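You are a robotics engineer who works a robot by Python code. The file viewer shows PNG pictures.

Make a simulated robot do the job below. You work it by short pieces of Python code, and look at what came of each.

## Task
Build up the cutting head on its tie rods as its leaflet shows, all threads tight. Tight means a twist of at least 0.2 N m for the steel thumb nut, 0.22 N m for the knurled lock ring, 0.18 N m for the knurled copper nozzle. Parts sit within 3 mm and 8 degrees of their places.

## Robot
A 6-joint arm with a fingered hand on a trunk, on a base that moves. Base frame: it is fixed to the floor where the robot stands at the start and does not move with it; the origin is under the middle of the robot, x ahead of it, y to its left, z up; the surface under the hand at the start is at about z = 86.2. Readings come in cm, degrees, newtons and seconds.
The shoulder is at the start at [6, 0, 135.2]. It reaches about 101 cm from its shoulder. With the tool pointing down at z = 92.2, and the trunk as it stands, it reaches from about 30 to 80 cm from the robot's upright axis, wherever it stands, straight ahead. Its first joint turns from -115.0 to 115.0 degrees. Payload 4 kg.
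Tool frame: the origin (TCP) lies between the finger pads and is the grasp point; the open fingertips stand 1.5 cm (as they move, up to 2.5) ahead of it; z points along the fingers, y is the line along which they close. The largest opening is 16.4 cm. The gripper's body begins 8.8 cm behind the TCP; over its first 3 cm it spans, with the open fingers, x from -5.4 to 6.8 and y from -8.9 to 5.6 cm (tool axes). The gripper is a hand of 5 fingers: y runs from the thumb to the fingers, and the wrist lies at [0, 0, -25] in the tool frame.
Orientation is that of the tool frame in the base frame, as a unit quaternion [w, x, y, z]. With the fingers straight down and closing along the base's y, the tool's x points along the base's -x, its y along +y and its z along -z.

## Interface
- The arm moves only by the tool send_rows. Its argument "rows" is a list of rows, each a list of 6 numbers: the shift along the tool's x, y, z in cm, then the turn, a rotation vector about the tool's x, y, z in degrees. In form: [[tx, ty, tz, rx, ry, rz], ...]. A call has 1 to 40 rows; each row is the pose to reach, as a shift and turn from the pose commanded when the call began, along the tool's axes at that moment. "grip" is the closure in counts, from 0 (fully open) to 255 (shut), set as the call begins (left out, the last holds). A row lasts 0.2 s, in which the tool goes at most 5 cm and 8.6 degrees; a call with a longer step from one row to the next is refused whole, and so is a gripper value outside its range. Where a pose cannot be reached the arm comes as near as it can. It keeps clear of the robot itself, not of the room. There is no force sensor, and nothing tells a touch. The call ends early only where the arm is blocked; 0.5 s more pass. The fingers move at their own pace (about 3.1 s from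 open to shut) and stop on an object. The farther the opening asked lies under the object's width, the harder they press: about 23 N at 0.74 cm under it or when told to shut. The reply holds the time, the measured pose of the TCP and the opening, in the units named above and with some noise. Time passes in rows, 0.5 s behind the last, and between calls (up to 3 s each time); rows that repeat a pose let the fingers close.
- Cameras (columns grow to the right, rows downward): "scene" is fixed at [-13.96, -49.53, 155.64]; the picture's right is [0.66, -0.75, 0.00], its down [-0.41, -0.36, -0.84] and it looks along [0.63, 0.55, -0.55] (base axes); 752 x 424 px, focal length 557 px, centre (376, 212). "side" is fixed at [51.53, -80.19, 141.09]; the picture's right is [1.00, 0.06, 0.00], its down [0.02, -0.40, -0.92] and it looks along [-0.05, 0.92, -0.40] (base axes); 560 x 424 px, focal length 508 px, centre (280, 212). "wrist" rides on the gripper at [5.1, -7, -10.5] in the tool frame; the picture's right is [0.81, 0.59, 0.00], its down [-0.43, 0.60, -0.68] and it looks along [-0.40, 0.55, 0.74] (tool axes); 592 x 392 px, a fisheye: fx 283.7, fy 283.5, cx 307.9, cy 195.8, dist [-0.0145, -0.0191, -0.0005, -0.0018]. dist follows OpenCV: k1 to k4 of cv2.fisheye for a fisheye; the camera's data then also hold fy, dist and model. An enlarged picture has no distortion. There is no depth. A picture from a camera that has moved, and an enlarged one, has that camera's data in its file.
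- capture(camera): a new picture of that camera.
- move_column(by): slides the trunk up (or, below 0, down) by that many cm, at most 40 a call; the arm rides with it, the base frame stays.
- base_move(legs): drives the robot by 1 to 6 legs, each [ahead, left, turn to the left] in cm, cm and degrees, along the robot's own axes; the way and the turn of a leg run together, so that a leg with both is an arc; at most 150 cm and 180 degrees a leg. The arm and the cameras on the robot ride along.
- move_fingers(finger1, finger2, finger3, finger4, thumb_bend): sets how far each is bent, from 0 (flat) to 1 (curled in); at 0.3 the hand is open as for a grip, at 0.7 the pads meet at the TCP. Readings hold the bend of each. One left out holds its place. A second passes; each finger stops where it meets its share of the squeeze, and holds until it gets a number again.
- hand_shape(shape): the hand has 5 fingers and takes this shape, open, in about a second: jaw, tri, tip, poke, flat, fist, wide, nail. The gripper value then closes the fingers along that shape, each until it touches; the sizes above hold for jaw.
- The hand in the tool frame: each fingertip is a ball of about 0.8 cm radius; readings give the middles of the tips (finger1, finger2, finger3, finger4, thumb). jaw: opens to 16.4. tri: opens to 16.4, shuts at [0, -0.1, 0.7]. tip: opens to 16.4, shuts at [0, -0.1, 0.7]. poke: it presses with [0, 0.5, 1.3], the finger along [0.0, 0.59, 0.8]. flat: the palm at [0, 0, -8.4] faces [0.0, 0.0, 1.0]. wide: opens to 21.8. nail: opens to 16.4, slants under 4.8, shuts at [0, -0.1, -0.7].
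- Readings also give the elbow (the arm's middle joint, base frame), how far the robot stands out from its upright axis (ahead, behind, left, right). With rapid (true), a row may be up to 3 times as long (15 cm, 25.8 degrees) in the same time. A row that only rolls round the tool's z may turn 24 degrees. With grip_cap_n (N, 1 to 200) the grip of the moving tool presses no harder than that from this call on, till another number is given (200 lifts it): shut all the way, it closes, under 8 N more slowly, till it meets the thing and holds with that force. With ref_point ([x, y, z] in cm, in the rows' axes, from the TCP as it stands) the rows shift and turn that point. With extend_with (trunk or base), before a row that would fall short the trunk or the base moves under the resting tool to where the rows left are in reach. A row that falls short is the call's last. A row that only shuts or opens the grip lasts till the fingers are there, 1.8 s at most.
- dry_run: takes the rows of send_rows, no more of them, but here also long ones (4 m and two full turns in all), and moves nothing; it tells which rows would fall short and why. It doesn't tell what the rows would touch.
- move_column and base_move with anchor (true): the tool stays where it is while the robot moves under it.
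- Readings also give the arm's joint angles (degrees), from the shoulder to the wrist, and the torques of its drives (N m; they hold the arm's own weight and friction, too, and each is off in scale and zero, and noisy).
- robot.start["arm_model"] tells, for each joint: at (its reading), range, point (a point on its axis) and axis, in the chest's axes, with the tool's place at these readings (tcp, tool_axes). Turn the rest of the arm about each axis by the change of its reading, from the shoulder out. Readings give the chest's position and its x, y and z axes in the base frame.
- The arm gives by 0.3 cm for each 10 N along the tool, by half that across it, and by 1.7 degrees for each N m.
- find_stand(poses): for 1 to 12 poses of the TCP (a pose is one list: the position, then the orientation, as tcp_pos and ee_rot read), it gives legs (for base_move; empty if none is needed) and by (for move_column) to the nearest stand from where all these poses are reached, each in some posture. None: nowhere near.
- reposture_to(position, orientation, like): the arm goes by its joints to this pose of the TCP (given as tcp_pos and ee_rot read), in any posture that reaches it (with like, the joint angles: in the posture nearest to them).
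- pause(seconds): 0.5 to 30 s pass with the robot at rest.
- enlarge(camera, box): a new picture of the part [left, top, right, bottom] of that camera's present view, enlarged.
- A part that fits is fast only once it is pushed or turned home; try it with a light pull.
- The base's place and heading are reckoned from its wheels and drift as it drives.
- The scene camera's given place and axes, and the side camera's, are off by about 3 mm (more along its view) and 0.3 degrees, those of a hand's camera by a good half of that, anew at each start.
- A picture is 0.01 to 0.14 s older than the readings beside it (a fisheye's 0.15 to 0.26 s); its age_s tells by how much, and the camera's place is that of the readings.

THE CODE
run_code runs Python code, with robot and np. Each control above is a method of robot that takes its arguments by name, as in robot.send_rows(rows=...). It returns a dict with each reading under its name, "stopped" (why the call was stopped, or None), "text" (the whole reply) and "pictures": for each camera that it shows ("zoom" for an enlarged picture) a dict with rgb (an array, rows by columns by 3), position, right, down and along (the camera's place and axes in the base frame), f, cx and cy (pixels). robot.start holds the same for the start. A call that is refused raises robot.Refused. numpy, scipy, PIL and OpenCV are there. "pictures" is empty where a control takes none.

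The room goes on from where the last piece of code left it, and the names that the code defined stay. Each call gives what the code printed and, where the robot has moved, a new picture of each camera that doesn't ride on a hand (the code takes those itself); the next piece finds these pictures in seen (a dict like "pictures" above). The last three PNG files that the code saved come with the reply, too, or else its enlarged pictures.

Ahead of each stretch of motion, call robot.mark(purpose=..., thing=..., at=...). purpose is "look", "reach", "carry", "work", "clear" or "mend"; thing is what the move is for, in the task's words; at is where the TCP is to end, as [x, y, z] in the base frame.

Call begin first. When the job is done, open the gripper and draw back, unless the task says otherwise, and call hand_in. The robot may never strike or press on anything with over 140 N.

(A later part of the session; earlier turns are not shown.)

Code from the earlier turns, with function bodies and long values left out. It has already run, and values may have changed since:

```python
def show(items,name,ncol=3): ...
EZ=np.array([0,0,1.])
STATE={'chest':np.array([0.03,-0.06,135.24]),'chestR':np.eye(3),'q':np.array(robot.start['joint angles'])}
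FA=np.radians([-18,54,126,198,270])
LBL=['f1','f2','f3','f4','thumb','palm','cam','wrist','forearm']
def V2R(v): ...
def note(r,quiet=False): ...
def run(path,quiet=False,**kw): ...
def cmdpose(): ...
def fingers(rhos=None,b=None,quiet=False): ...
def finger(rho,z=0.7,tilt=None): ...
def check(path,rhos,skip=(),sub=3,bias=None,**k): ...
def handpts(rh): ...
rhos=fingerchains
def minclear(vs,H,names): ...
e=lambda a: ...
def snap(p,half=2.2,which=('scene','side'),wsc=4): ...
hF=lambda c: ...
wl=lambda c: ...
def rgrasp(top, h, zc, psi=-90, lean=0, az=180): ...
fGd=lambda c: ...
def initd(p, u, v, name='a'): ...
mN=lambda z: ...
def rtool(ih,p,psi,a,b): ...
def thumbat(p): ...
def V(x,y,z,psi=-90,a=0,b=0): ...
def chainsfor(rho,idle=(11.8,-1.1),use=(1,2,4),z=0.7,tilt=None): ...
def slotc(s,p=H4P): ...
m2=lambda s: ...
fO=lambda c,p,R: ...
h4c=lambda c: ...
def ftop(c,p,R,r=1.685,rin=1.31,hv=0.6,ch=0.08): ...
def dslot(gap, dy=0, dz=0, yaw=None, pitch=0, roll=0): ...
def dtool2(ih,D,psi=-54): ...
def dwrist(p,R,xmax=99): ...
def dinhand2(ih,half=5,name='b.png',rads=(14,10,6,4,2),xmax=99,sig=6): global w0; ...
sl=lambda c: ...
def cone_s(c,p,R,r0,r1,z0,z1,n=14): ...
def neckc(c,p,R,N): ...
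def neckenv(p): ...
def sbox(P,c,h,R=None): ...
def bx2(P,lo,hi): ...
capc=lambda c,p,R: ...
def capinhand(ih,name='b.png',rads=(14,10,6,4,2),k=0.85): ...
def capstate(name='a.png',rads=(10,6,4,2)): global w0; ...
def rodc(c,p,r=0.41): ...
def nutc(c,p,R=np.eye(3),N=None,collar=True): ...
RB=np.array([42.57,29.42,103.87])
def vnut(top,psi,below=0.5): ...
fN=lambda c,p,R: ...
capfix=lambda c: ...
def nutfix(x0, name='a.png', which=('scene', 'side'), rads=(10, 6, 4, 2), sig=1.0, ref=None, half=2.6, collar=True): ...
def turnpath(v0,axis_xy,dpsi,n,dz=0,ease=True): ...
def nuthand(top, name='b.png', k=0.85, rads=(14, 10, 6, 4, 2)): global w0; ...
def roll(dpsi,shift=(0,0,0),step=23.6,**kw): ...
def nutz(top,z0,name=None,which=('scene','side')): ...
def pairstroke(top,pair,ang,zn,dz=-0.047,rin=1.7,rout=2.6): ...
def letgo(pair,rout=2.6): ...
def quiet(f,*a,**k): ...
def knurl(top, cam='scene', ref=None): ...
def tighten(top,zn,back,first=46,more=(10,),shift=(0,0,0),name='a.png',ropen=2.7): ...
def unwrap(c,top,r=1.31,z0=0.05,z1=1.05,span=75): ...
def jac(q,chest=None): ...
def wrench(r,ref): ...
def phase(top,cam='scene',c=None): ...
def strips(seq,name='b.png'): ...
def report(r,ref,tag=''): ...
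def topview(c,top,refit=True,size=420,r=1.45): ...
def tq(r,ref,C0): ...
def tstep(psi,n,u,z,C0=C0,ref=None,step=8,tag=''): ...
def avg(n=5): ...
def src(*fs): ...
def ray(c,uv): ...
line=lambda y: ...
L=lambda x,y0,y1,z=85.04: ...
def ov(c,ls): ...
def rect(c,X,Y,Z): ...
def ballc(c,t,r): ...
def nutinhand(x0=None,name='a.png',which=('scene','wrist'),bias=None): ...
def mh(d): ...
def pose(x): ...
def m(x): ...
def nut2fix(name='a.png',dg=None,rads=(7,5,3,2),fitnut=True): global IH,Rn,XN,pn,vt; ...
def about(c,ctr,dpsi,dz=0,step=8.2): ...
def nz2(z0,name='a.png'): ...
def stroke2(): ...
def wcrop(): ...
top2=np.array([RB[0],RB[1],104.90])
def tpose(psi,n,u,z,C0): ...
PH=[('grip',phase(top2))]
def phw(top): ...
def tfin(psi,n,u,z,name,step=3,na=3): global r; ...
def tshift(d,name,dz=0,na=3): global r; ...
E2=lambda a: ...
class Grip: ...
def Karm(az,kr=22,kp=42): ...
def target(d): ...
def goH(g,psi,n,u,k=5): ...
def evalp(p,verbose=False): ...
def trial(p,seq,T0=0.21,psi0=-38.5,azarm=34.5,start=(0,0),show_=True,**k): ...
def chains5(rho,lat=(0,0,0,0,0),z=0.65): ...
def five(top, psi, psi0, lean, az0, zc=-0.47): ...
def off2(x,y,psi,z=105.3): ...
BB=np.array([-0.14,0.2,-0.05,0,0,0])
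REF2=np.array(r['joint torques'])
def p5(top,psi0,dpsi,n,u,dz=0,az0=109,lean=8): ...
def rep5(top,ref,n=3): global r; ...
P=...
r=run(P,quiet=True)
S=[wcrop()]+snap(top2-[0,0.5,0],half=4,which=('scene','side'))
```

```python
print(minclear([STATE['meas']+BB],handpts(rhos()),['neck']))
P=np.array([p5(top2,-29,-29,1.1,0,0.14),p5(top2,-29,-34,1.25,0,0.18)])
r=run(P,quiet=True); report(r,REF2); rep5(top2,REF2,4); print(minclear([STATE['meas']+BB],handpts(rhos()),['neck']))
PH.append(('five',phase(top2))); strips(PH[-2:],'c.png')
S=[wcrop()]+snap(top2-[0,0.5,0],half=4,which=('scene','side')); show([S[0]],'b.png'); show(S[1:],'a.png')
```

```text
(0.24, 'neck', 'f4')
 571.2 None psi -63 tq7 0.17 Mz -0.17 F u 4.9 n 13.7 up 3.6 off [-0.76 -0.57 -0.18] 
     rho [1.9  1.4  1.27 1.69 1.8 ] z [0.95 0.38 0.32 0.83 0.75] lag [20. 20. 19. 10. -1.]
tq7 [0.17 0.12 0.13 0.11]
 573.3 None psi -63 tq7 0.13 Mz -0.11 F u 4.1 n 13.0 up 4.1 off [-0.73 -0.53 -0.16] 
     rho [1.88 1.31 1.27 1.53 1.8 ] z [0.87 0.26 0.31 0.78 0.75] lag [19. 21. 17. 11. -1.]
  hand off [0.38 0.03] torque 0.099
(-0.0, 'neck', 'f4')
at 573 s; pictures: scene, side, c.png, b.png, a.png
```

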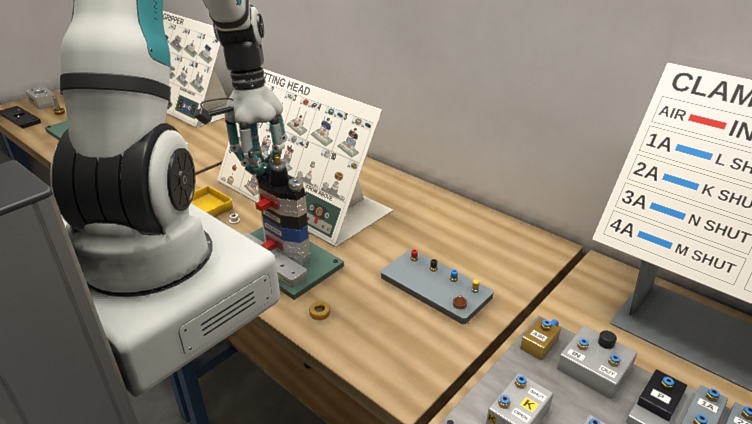

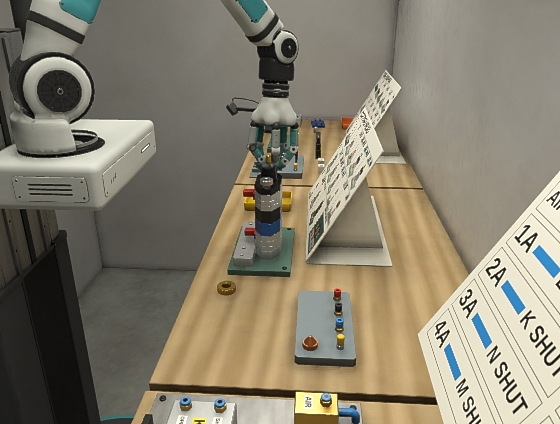

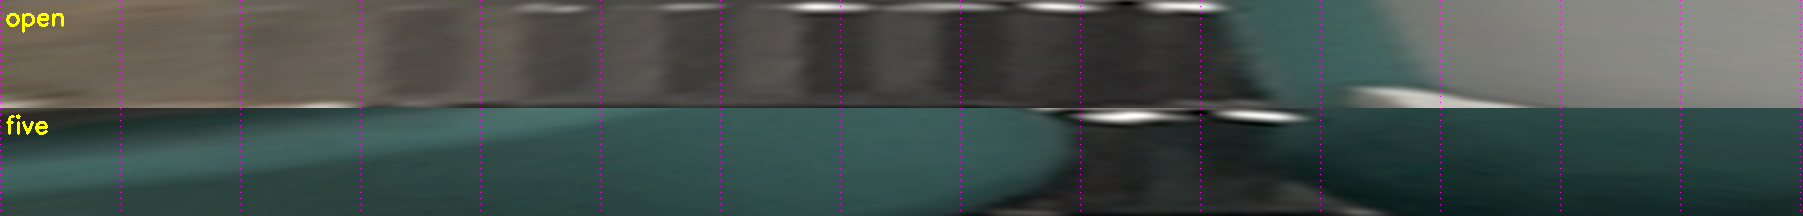

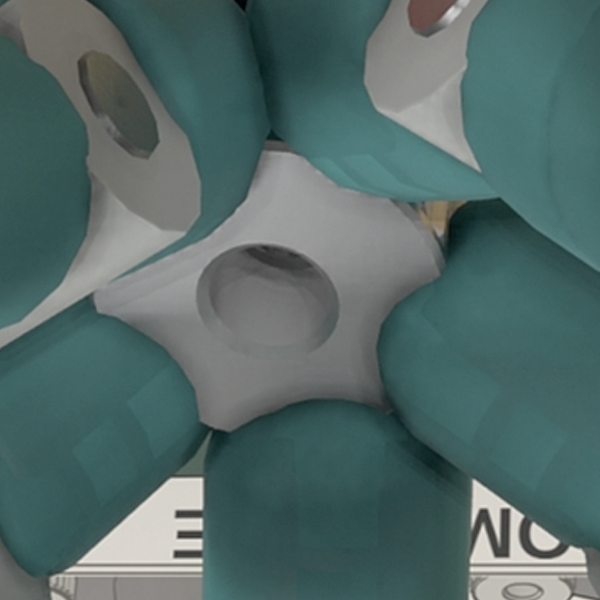

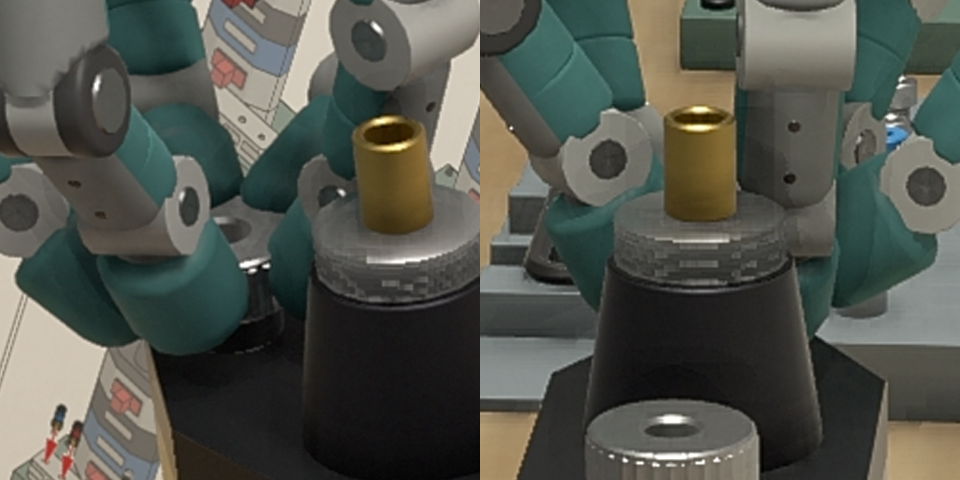

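```python
P=np.array([p5(top2,-29,-29,0.7,0,0.12),p5(top2,-29,-24,0.2,0,0.06)])
r=run(P,quiet=True); report(r,REF2)
r=fingers([2.45]*5); report(r,REF2)
PH.append(('five open',phase(top2))); strips([PH[-4],PH[-3],PH[-2],PH[-1]],'c.png')
S=[wcrop()]+snap(top2-[0,0.5,0],half=3,which=('scene','side')); show([S[0]],'b.png'); show(S[1:],'a.png')
```

```text
573.9 None psi -53 tq7 -0.07 Mz 0.08 F u 1.2 n 1.2 up 2.4 off [ 0.05  0.03 -0.14] 
     rho [1.68 1.31 1.44 1.69 1.59] z [0.76 0.28 0.27 0.71 0.66] lag [11.  3.  5.  8.  0.]
t 575.3 stopped None | meas [ 42.97  29.47 105.2  -53.23  -6.06   5.43] off [ 0.09  0.04  0.05 -0.23 -0.11  0.08] | w 1.35 bend [0.62, 0.62, 0.62, 0.62, 0.61]
   q [-38.0, 19.9, 0.0, 119.0, -8.0, 47.0, 7.1] tq [-0.47, -15.5, 0.42, -3.48, 0.25, 0.48, 0.07]
[[   2.49    2.47    2.42    2.43    2.56]
 [ -19.24   54.57  126.44 -164.7   -89.1 ]
 [   0.69    0.53    0.7     0.66    0.62]]
 575.3 None psi -53 tq7 0.07 Mz -0.07 F u 0.7 n -1.6 up -0.5 off [0.09 0.04 0.05] 
     rho [2.49 2.47 2.42 2.43 2.56] z [0.69 0.53 0.7  0.66 0.62] lag [ 1. -1. -0.  3. -1.]
at 575 s; pictures: scene, side, c.png, b.png, a.png
```

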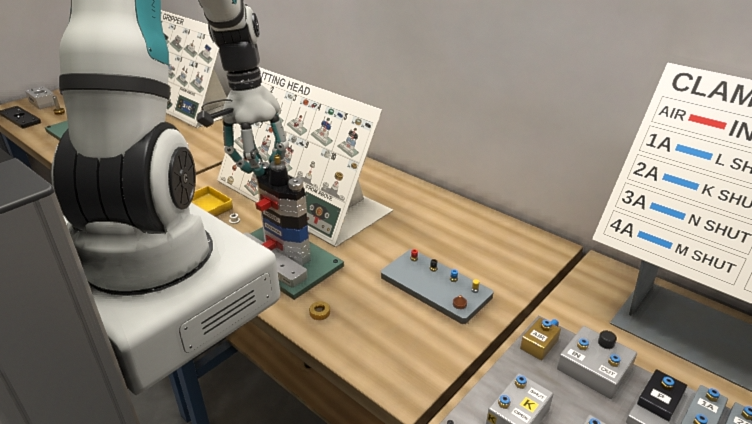

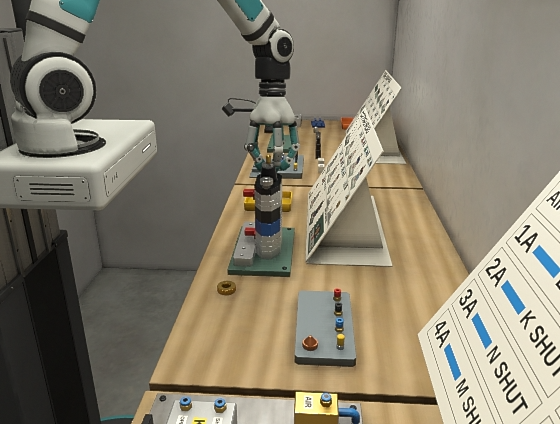

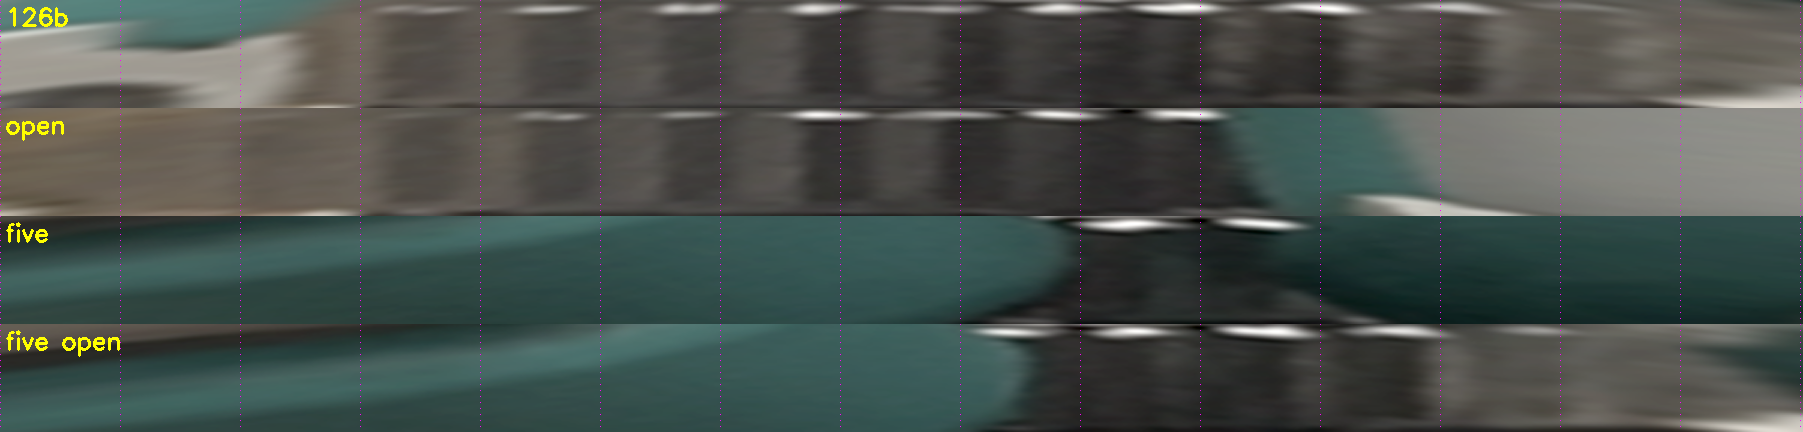

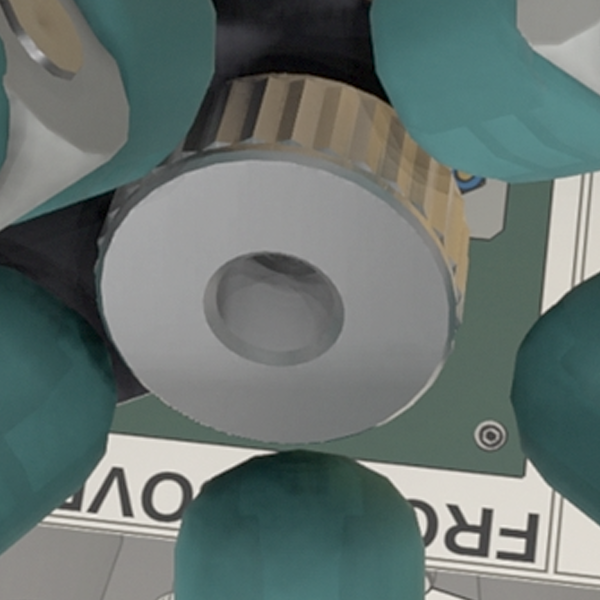

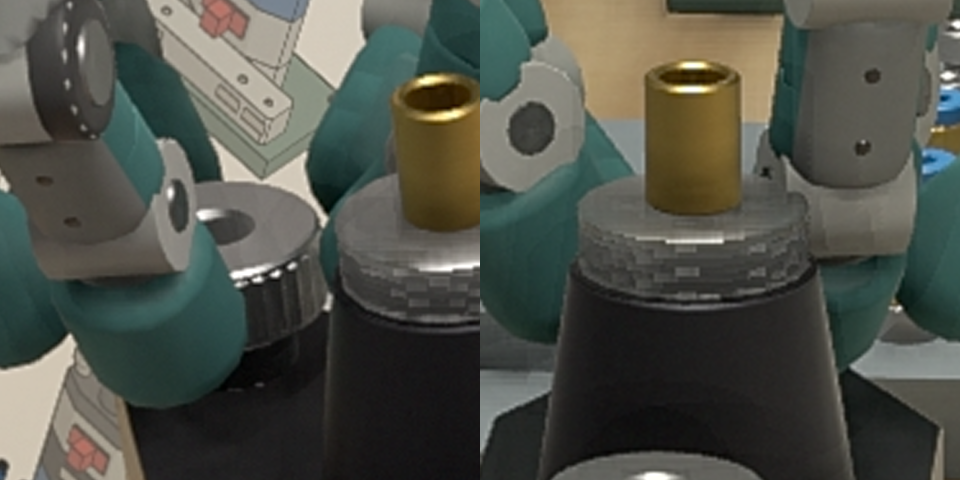

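```python
def chainsT(rho,z=0.42,lat=0,tilt=-48):
    out=[]
    for k in range(5):
        E=np.array([np.cos(FA[k]),np.sin(FA[k]),0]); n=np.array([-E[1],E[0],0]); ch=finger(rho,z,tilt)
        out.append([E*q[0]+EZ*q[1]-n*(lat if k<4 else 0)*(q[1]+9)/(z+9) for q in ch])
    return out
for psi,lat,zt in ((-18,0,106.0),(-22,0,106.0),(-26,0,106.0),(-26,0,105.8),(-30,0,105.8),(-50,0.5,105.8),(-55,0.55,105.8),(-60,0.6,105.8),(-65,0.6,105.8)):
    v=V(RB[0],RB[1],zt,psi); print(psi,minclear([v],handpts(chainsT(1.35,lat=lat)),['neck']),minclear([v],handpts(chainsT(1.35,0.6,lat=lat,tilt=-40)),['neck']))
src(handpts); print(LBL)
H=handpts(chainsT(1.35)); print(H[H[:,4]==4].round(2))
```

```text
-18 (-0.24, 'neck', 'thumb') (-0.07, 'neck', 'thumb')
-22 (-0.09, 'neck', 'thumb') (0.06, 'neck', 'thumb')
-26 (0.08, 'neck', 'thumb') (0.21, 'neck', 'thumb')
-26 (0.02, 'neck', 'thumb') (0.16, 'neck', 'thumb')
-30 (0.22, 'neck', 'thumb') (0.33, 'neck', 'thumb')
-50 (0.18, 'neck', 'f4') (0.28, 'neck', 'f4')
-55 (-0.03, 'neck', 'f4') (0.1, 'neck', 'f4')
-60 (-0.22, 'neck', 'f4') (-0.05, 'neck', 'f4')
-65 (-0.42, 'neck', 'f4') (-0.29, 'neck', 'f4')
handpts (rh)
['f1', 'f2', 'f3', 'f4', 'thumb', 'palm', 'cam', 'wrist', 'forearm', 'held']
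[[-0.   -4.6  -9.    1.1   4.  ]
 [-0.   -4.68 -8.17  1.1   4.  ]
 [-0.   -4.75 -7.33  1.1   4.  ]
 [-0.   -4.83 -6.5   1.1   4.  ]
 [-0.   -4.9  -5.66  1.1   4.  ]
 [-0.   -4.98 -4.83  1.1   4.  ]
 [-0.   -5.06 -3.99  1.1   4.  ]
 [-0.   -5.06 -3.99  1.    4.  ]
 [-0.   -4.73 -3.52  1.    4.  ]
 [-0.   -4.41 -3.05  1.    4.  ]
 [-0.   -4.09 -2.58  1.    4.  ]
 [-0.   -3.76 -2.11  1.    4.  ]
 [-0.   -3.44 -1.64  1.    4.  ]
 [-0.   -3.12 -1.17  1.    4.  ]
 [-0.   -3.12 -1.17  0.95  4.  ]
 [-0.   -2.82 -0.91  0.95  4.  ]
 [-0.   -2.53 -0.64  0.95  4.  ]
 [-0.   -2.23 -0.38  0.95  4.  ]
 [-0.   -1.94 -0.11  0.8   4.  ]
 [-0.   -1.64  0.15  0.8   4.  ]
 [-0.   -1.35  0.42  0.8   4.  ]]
at 575 s; pictures: none, as the robot has not moved
```

```python
def ptop(top,psi0,dpsi,dz,lean=3.5,az0=109,zt=0.45,sh=(0,0)):
    # tips' middles dz above where they first touch the nut's top
    a=np.radians(az0-psi0); v=np.r_[0,0,0,psi0+dpsi,lean*np.cos(a),lean*np.sin(a)]; v[:3]=np.array(top[:3])+[sh[0],sh[1],0.72+dz]-V2R(v)@[0,0,zt]; return v-BB
c=STATE['cmd']; a=p5(top2,-29,-17,0,0,0.45); b=ptop(top2,-24,-13,0.1); b2=ptop(top2,-24,-9,0.55)
P=np.array([a,b,b2]); q=check(P,chains5(2.45),top=3,skip=('rod2',))
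r=run(P,quiet=True); r=fingers([1.4]*5); print(r['bend'])
S=[wcrop()]+snap(top2-[0,0.5,-0.5],half=3.5,which=('scene','side')); show([S[0]],'b.png'); show(S[1:],'a.png')
```

```text
rows 3 | every row is in reach
 clear: [(-0.17, 'neck', 'f4', 0), (0.11, 'nutB', 'thumb', 0), (0.81, 'stack', 'f1', 0)]
 q end [-37.  16.   0. 122.  -4.  44. -17.] min [-39.  16.   0. 119.  -9.  43. -17.] max [-37.  20.   0. 122.  -4.  47.   7.] ik err 0.00
Traceback (most recent call last):
  File "code346", line 6, in <module>
    r=run(P,quiet=True); r=fingers([1.4]*5); print(r['bend'])
  File "code23", line 55, in run
    part=path[i:i+40]; r=robot.send_rows(rows=torows(part),**kw); STATE['cmd']=part[-1].copy(); note(r,quiet and not r['stopped'])
                         ~~~~~~~~~~~~~~~^^^^^^^^^^^^^^^^^^^^^^^^
Refused: row 2 steps farther than a row can; nothing moved
at 575 s; pictures: scene, side
```

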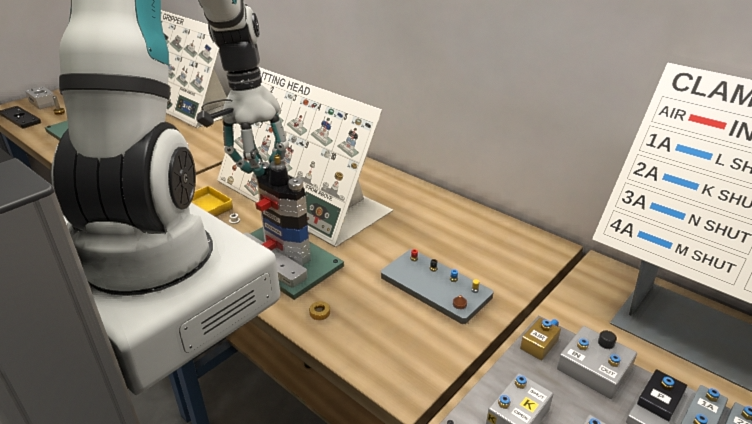

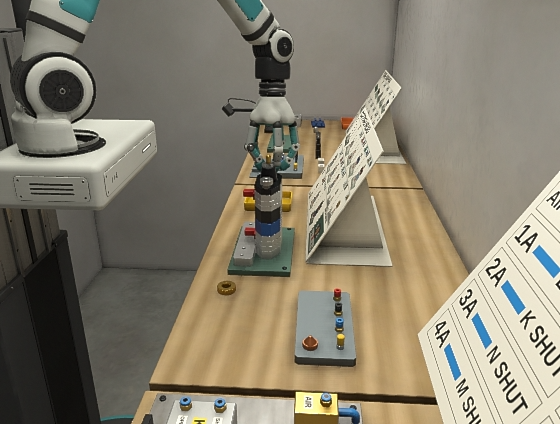

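```python
P=np.array([a,(a+b)/2,b,b2])
r=run(P,quiet=True); r=fingers([1.4]*5); print(r['bend'])
S=[wcrop()]+snap(top2-[0,0.5,-0.5],half=3.5,which=('scene','side')); show([S[0]],'b.png'); show(S[1:],'a.png')
```

```text
t 577.4 stopped None | meas [ 42.79  29.12 106.68 -33.03  -2.5    2.37] off [ 0.08 -0.13  0.01 -0.03 -0.11 -0.19] | w 0.21 bend [0.67, 0.67, 0.67, 0.67, 0.67]
   q [-36.3, 15.3, 0.0, 122.7, -4.6, 43.4, -17.2] tq [-0.79, -15.6, 0.24, -4.66, 0.13, 0.07, -0.01]
[[   1.49    1.52    1.48    1.45    1.35]
 [ -14.41   53.81  126.48 -163.95  -91.7 ]
 [   0.63    0.68    0.66    0.71    0.7 ]]
[0.67, 0.67, 0.67, 0.67, 0.67]
at 577 s; pictures: scene, side, b.png, a.png
```

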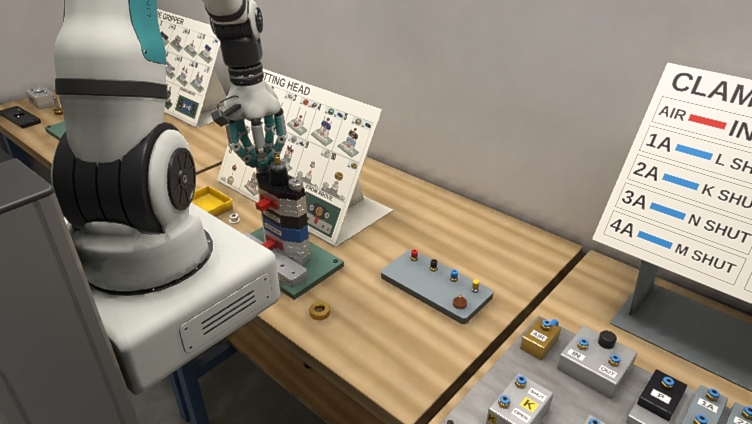

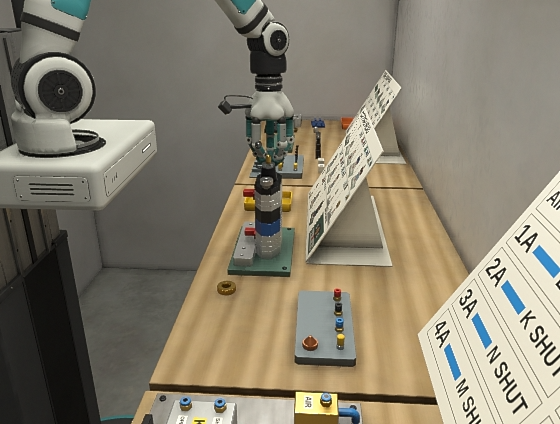

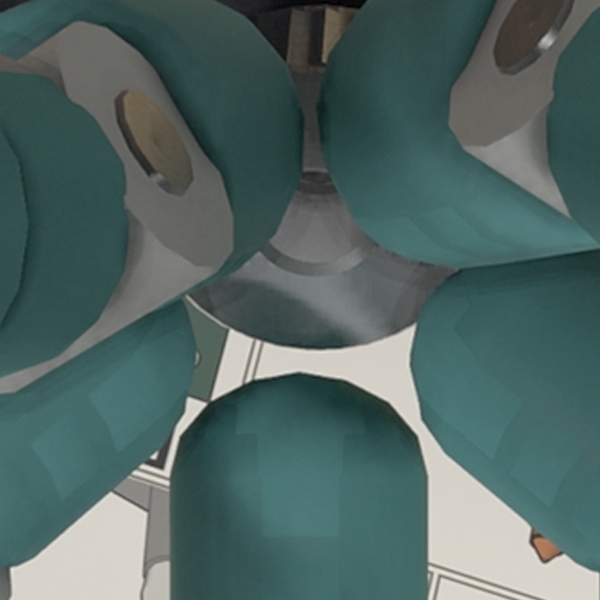

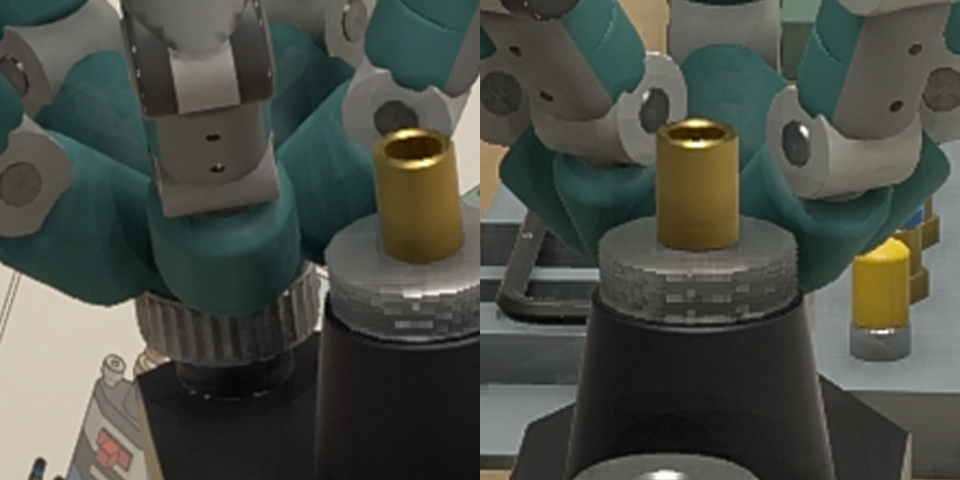

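```python
PH.append(('hover',phase(top2))); REF2=np.array(r['joint torques']); REF2[6]=0
pt=lambda dpsi,dz:ptop(top2,-25,dpsi,dz,zt=0.68,sh=(-0.03,0.07))
P=np.array([pt(-2,0.25),pt(0,0.1),pt(0,-0.2),pt(0,-0.6),pt(0,-1.0),pt(0,-1.3)])
r=run(P); report(r,REF2)
PH.append(('press',phase(top2))); strips(PH[-2:],'c.png')
S=[wcrop()]+snap(top2-[0,0.5,-0.5],half=3.5,which=('scene','side')); show([S[0]],'b.png'); show(S[1:],'a.png')
```

```text
t 579.1 stopped None | meas [ 42.89  29.56 106.28 -24.96  -3.01   1.92] off [ 0.22  0.23  1.23  0.04 -0.58 -0.6 ] | w 0.09 bend [0.67, 0.67, 0.68, 0.67, 0.67]
   q [-36.9, 15.8, 0.0, 122.8, -5.3, 41.8, -24.3] tq [-0.8, -3.87, 0.85, 2.07, 0.71, 0.07, -0.01]
 579.1 None psi -25 tq7 -0.01 Mz -0.01 F u 0.8 n 0.9 up -24.6 off [0.22 0.23 1.23] 
     rho [1.53 1.45 1.21 1.42 1.35] z [0.69 0.76 0.58 0.65 0.7 ] lag [ 6.  3. -5.  0.  2.]
at 579 s; pictures: scene, side, c.png, b.png, a.png
```

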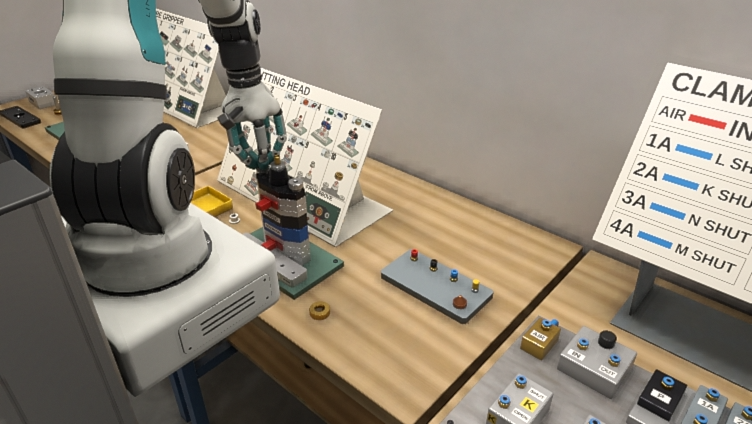

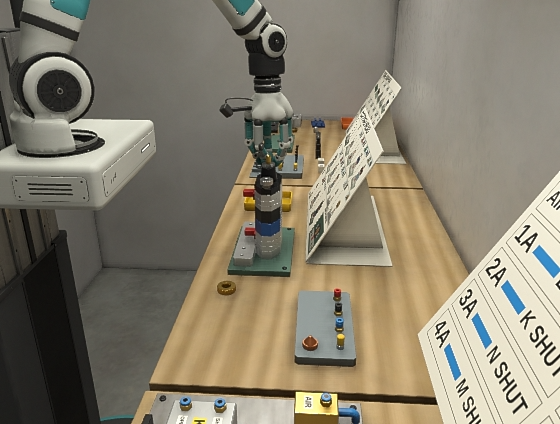

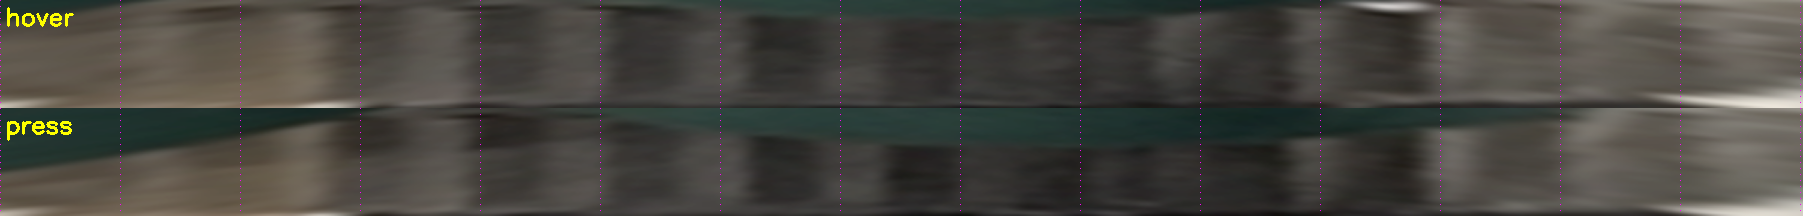

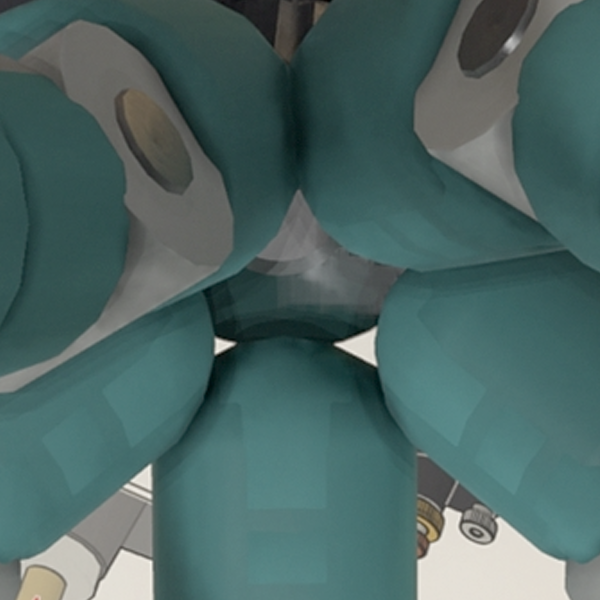

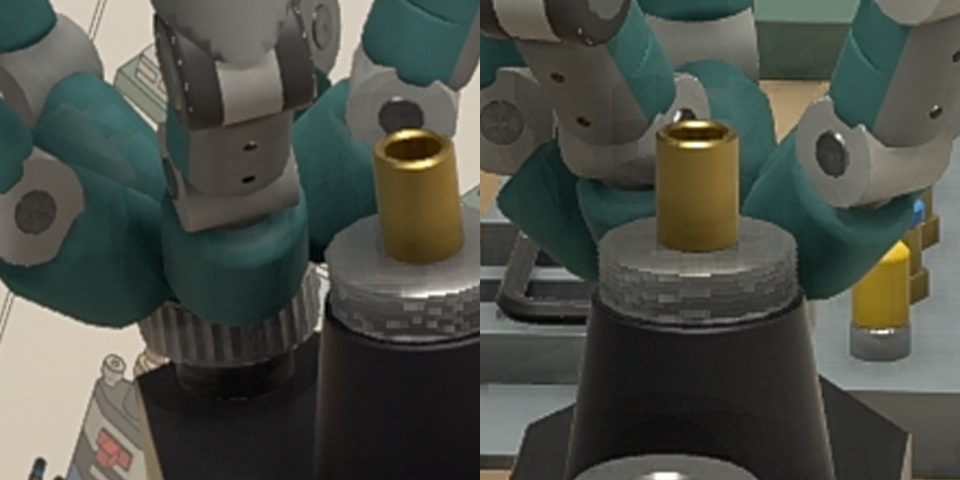

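```python
pt=lambda dpsi,dz:ptop(top2,-25,dpsi,dz,zt=0.68,sh=(-0.03+0.17*dz,0.07+0.17*dz))
P=np.array([pt(0,-1.6),pt(0,-2.0),pt(-2,-2.4),pt(-7,-2.6),pt(-12,-2.6),pt(-17,-2.6)])
r=run(P); report(r,REF2); r,T,Pm,Fi=avg(2); report(r,REF2)
PH.append(('t17',phase(top2))); strips(PH[-2:],'c.png')
S=[wcrop()]+snap(top2-[0,0.5,-0.5],half=3.5,which=('scene','side')); show([S[0]],'b.png'); show(S[1:],'a.png')
```

```text
t 580.8 stopped None | meas [ 42.56  29.32 106.33 -41.73  -2.89   1.47] off [ 0.32  0.43  2.58  0.27 -0.46 -1.04] | w 0.0 bend [0.68, 0.67, 0.7, 0.68, 0.67]
   q [-36.4, 16.2, 0.0, 122.5, -4.6, 42.2, -8.3] tq [-0.14, 9.12, 0.08, 8.29, 1.0, 0.57, 0.02]
 580.8 None psi -42 tq7 0.02 Mz -0.08 F u 0.7 n -0.1 up -47.3 off [0.32 0.43 2.58] 
     rho [1.32 1.34 0.88 1.39 1.23] z [0.58 0.56 0.43 0.47 0.56] lag [12.  9. -7. -4.  0.]
tq7 [0.16 0.  ]
 581.8 None psi -42 tq7 0.08 Mz -0.12 F u -0.8 n 1.3 up -50.0 off [0.27 0.39 2.51] 
     rho [1.43 1.51 1.14 1.33 1.5 ] z [0.68 0.64 0.46 0.56 0.77] lag [-0.  7. -2. -1.  2.]
at 582 s; pictures: scene, side, c.png, b.png, a.png
```

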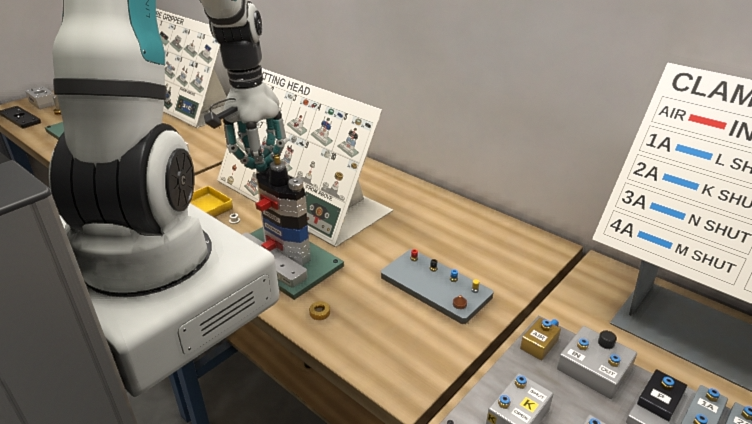

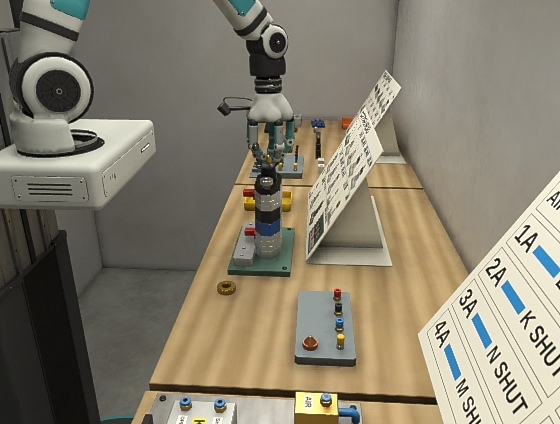

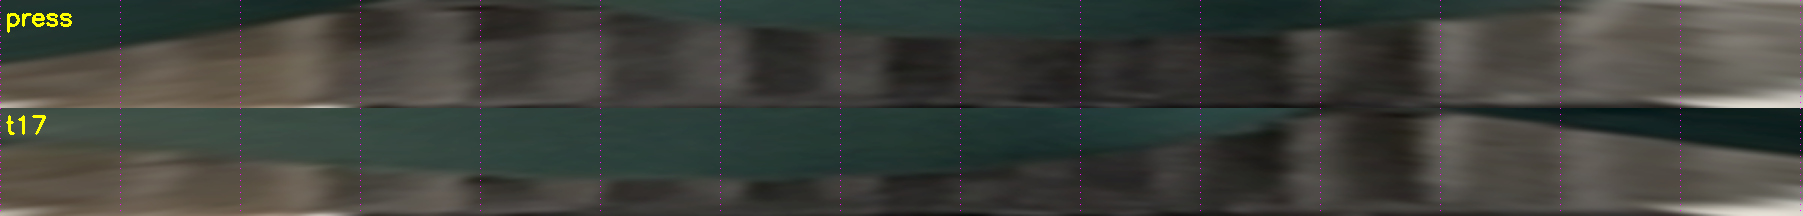

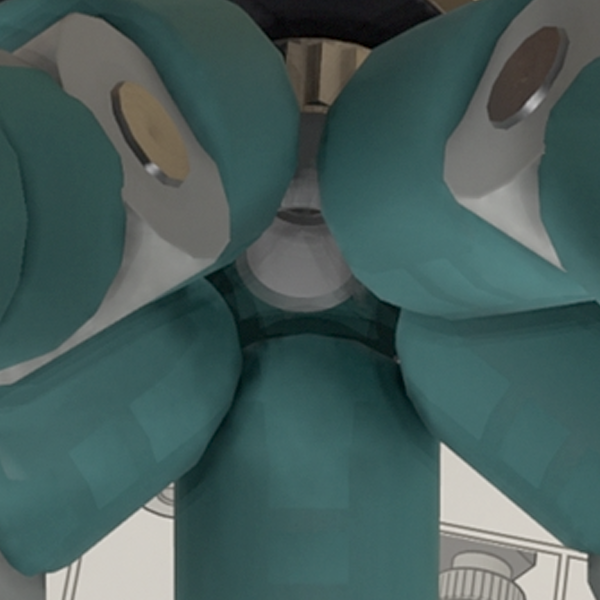

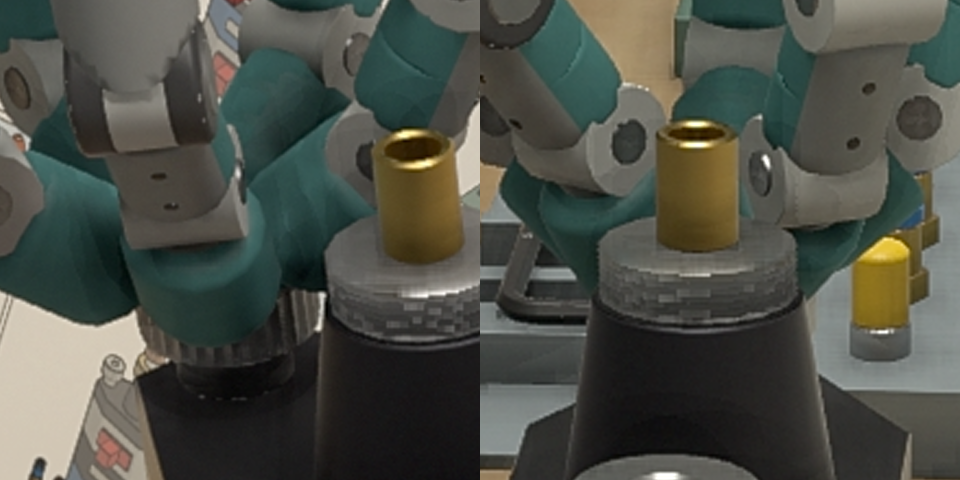

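```python
for i in range(4):
    r=robot.pause(seconds=0.5); note(r,True); report(r,REF2); print('     ',r['bend'])
```

```text
582.3 None psi -42 tq7 0.02 Mz -0.09 F u -1.7 n -1.5 up -47.1 off [0.33 0.54 2.43] 
     rho [1.84 1.44 1.18 1.48 1.33] z [0.63 0.58 0.39 0.46 0.54] lag [18. 12. -2. -3. -1.]
      [0.65, 0.68, 0.7, 0.68, 0.67]
 582.8 None psi -42 tq7 0.05 Mz -0.10 F u -1.6 n -1.5 up -47.1 off [0.33 0.53 2.43] 
     rho [1.84 1.44 1.18 1.48 1.33] z [0.63 0.58 0.39 0.46 0.54] lag [18. 12. -2. -3. -1.]
      [0.65, 0.68, 0.7, 0.68, 0.67]
 583.3 None psi -42 tq7 0.08 Mz -0.13 F u -1.9 n -1.2 up -47.0 off [0.33 0.53 2.43] 
     rho [1.84 1.44 1.18 1.48 1.33] z [0.63 0.58 0.39 0.46 0.54] lag [18. 12. -2. -3. -1.]
      [0.65, 0.68, 0.7, 0.68, 0.67]
 583.8 None psi -42 tq7 0.10 Mz -0.16 F u -2.9 n -1.6 up -47.2 off [0.33 0.53 2.43] 
     rho [1.84 1.44 1.18 1.48 1.33] z [0.63 0.58 0.39 0.46 0.54] lag [18. 12. -2. -3. -1.]
      [0.65, 0.68, 0.7, 0.68, 0.67]
at 584 s; pictures: scene, side
```

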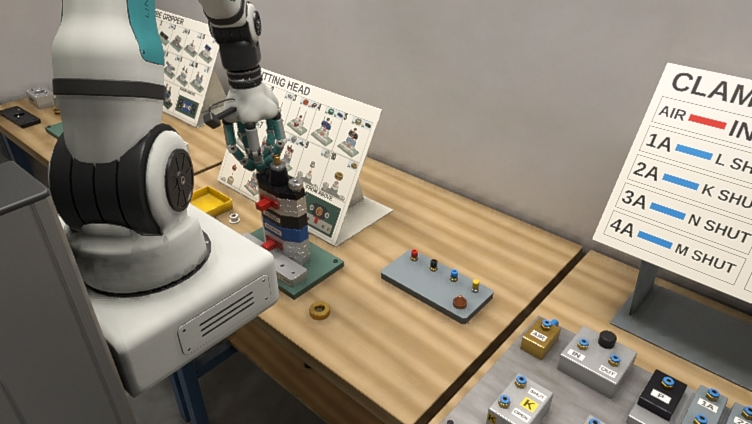

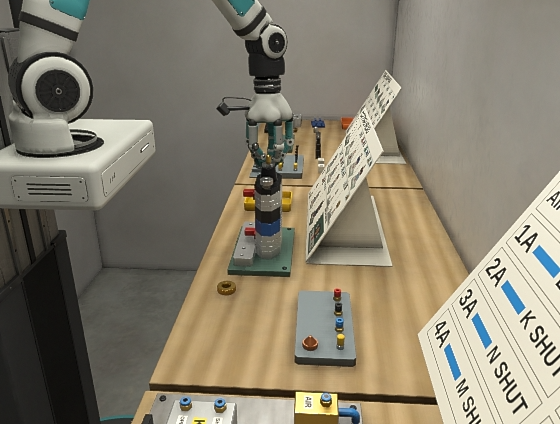

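```python
sh=np.array([0.1,-0.08,0,0,0,0])
P=np.array([pt(-21,-2.6)+sh/2,pt(-25.5,-2.6)+sh,pt(-30,-2.6)+sh])
r=run(P,quiet=True); report(r,REF2)
for i in range(2):
    r=robot.pause(seconds=0.5); note(r,True); report(r,REF2)
PH.append(('t30',phase(top2))); strips(PH[-2:],'c.png')
S=[wcrop()]+snap(top2-[0,0.5,-0.5],half=3.5,which=('scene','side')); show([S[0]],'b.png'); show(S[1:],'a.png')
```

```text
584.9 None psi -55 tq7 0.11 Mz -0.12 F u -5.8 n -0.2 up -46.4 off [0.3  0.42 2.46] 
     rho [1.48 1.49 1.02 1.09 1.92] z [0.8  0.59 0.36 0.47 0.91] lag [ 7. 15.  4.  0. -2.]
 585.4 None psi -55 tq7 0.17 Mz -0.18 F u -6.2 n 0.4 up -47.2 off [0.26 0.42 2.44] 
     rho [1.4  1.49 1.02 1.22 1.58] z [0.66 0.59 0.36 0.41 0.74] lag [ 3. 15.  4. 10.  0.]
 585.9 None psi -55 tq7 0.05 Mz -0.07 F u -7.0 n 0.2 up -47.4 off [0.33 0.55 2.49] 
     rho [1.38 1.39 1.12 1.23 1.22] z [0.62 0.55 0.38 0.53 0.55] lag [ 0. 14. -1.  5.  0.]
at 586 s; pictures: scene, side, c.png, b.png, a.png
```

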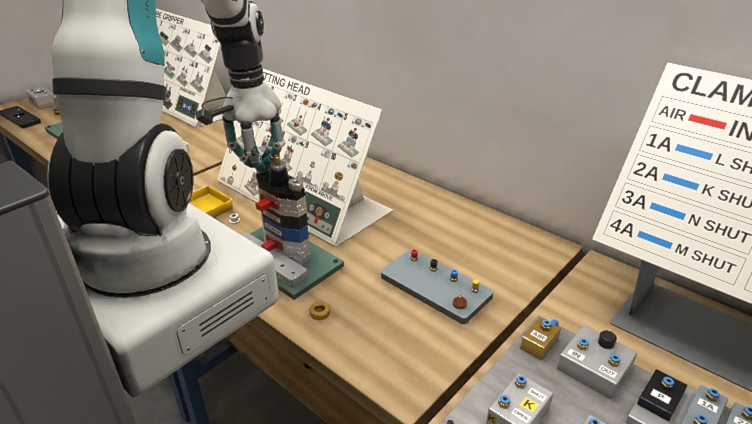

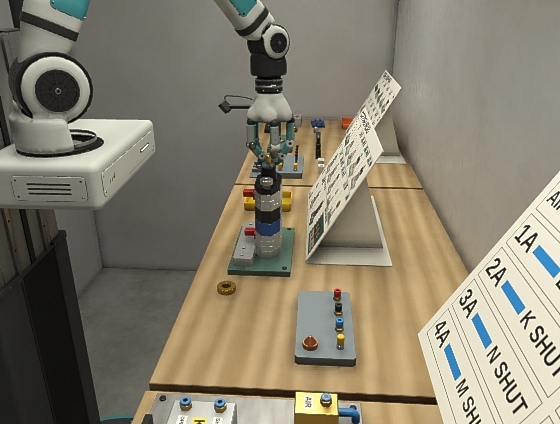

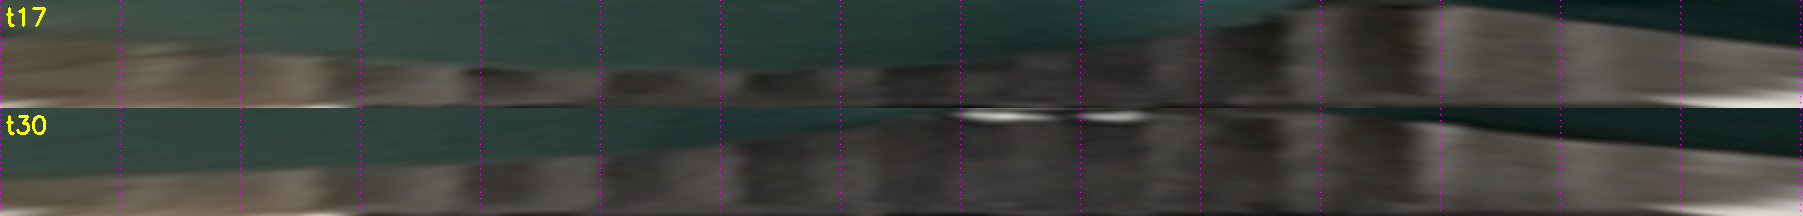

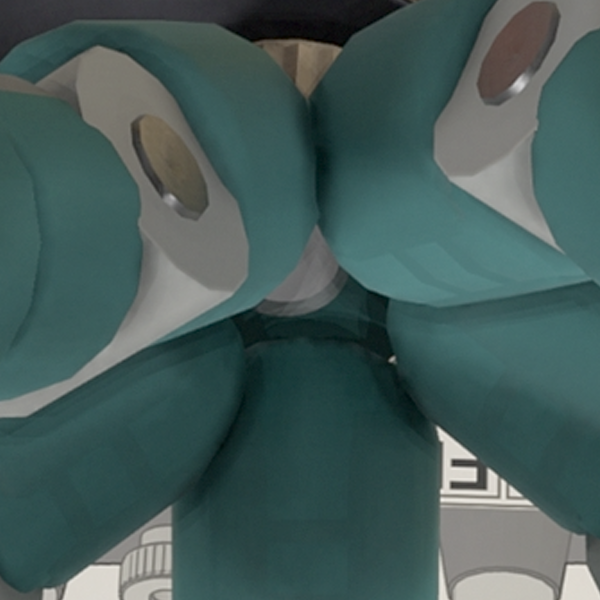

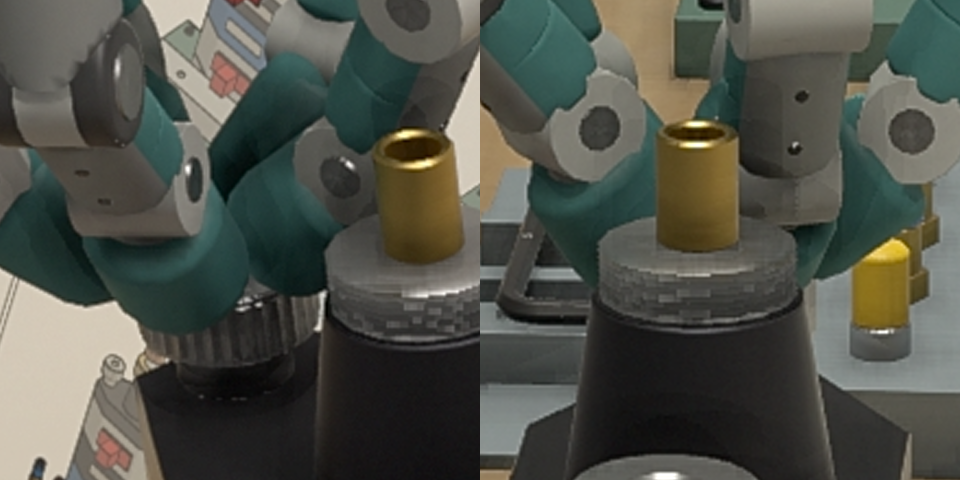

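```python
P=np.array([pt(-30,-1.8)+sh*0.7,pt(-29,-0.9)+sh*0.4,pt(-28,0.0),pt(-22,0.55)])
r=run(P); report(r,REF2); STATE['cmd']=cmdpose(); print(STATE['cmd'],P[-1])
PH.append(('lifted',phase(top2))); strips([PH[-5],PH[-2],PH[-1]],'c.png')
```

```text
t 587.9 stopped None | meas [ 42.85  29.58 106.88 -47.07  -2.63   2.6 ] off [ 0.07  0.16 -0.02 -0.07 -0.2   0.09] | w 0.16 bend [0.67, 0.67, 0.67, 0.67, 0.67]
   q [-36.4, 16.0, 0.0, 121.3, -4.1, 45.1, -3.5] tq [-0.48, -15.81, 0.06, -4.66, 0.04, 0.05, 0.04]
 587.9 None psi -47 tq7 0.04 Mz -0.04 F u -0.6 n -0.0 up 0.1 off [ 0.07  0.16 -0.02] 
     rho [1.52 1.47 1.38 1.33 1.48] z [0.69 0.67 0.69 0.56 0.59] lag [ 2. -0. -2.  1. -1.]
[ 42.81  29.39 106.88 -47.01  -2.39   2.49] [ 42.78  29.42 106.9  -47.    -2.43   2.52]
at 588 s; pictures: scene, side, c.png
```

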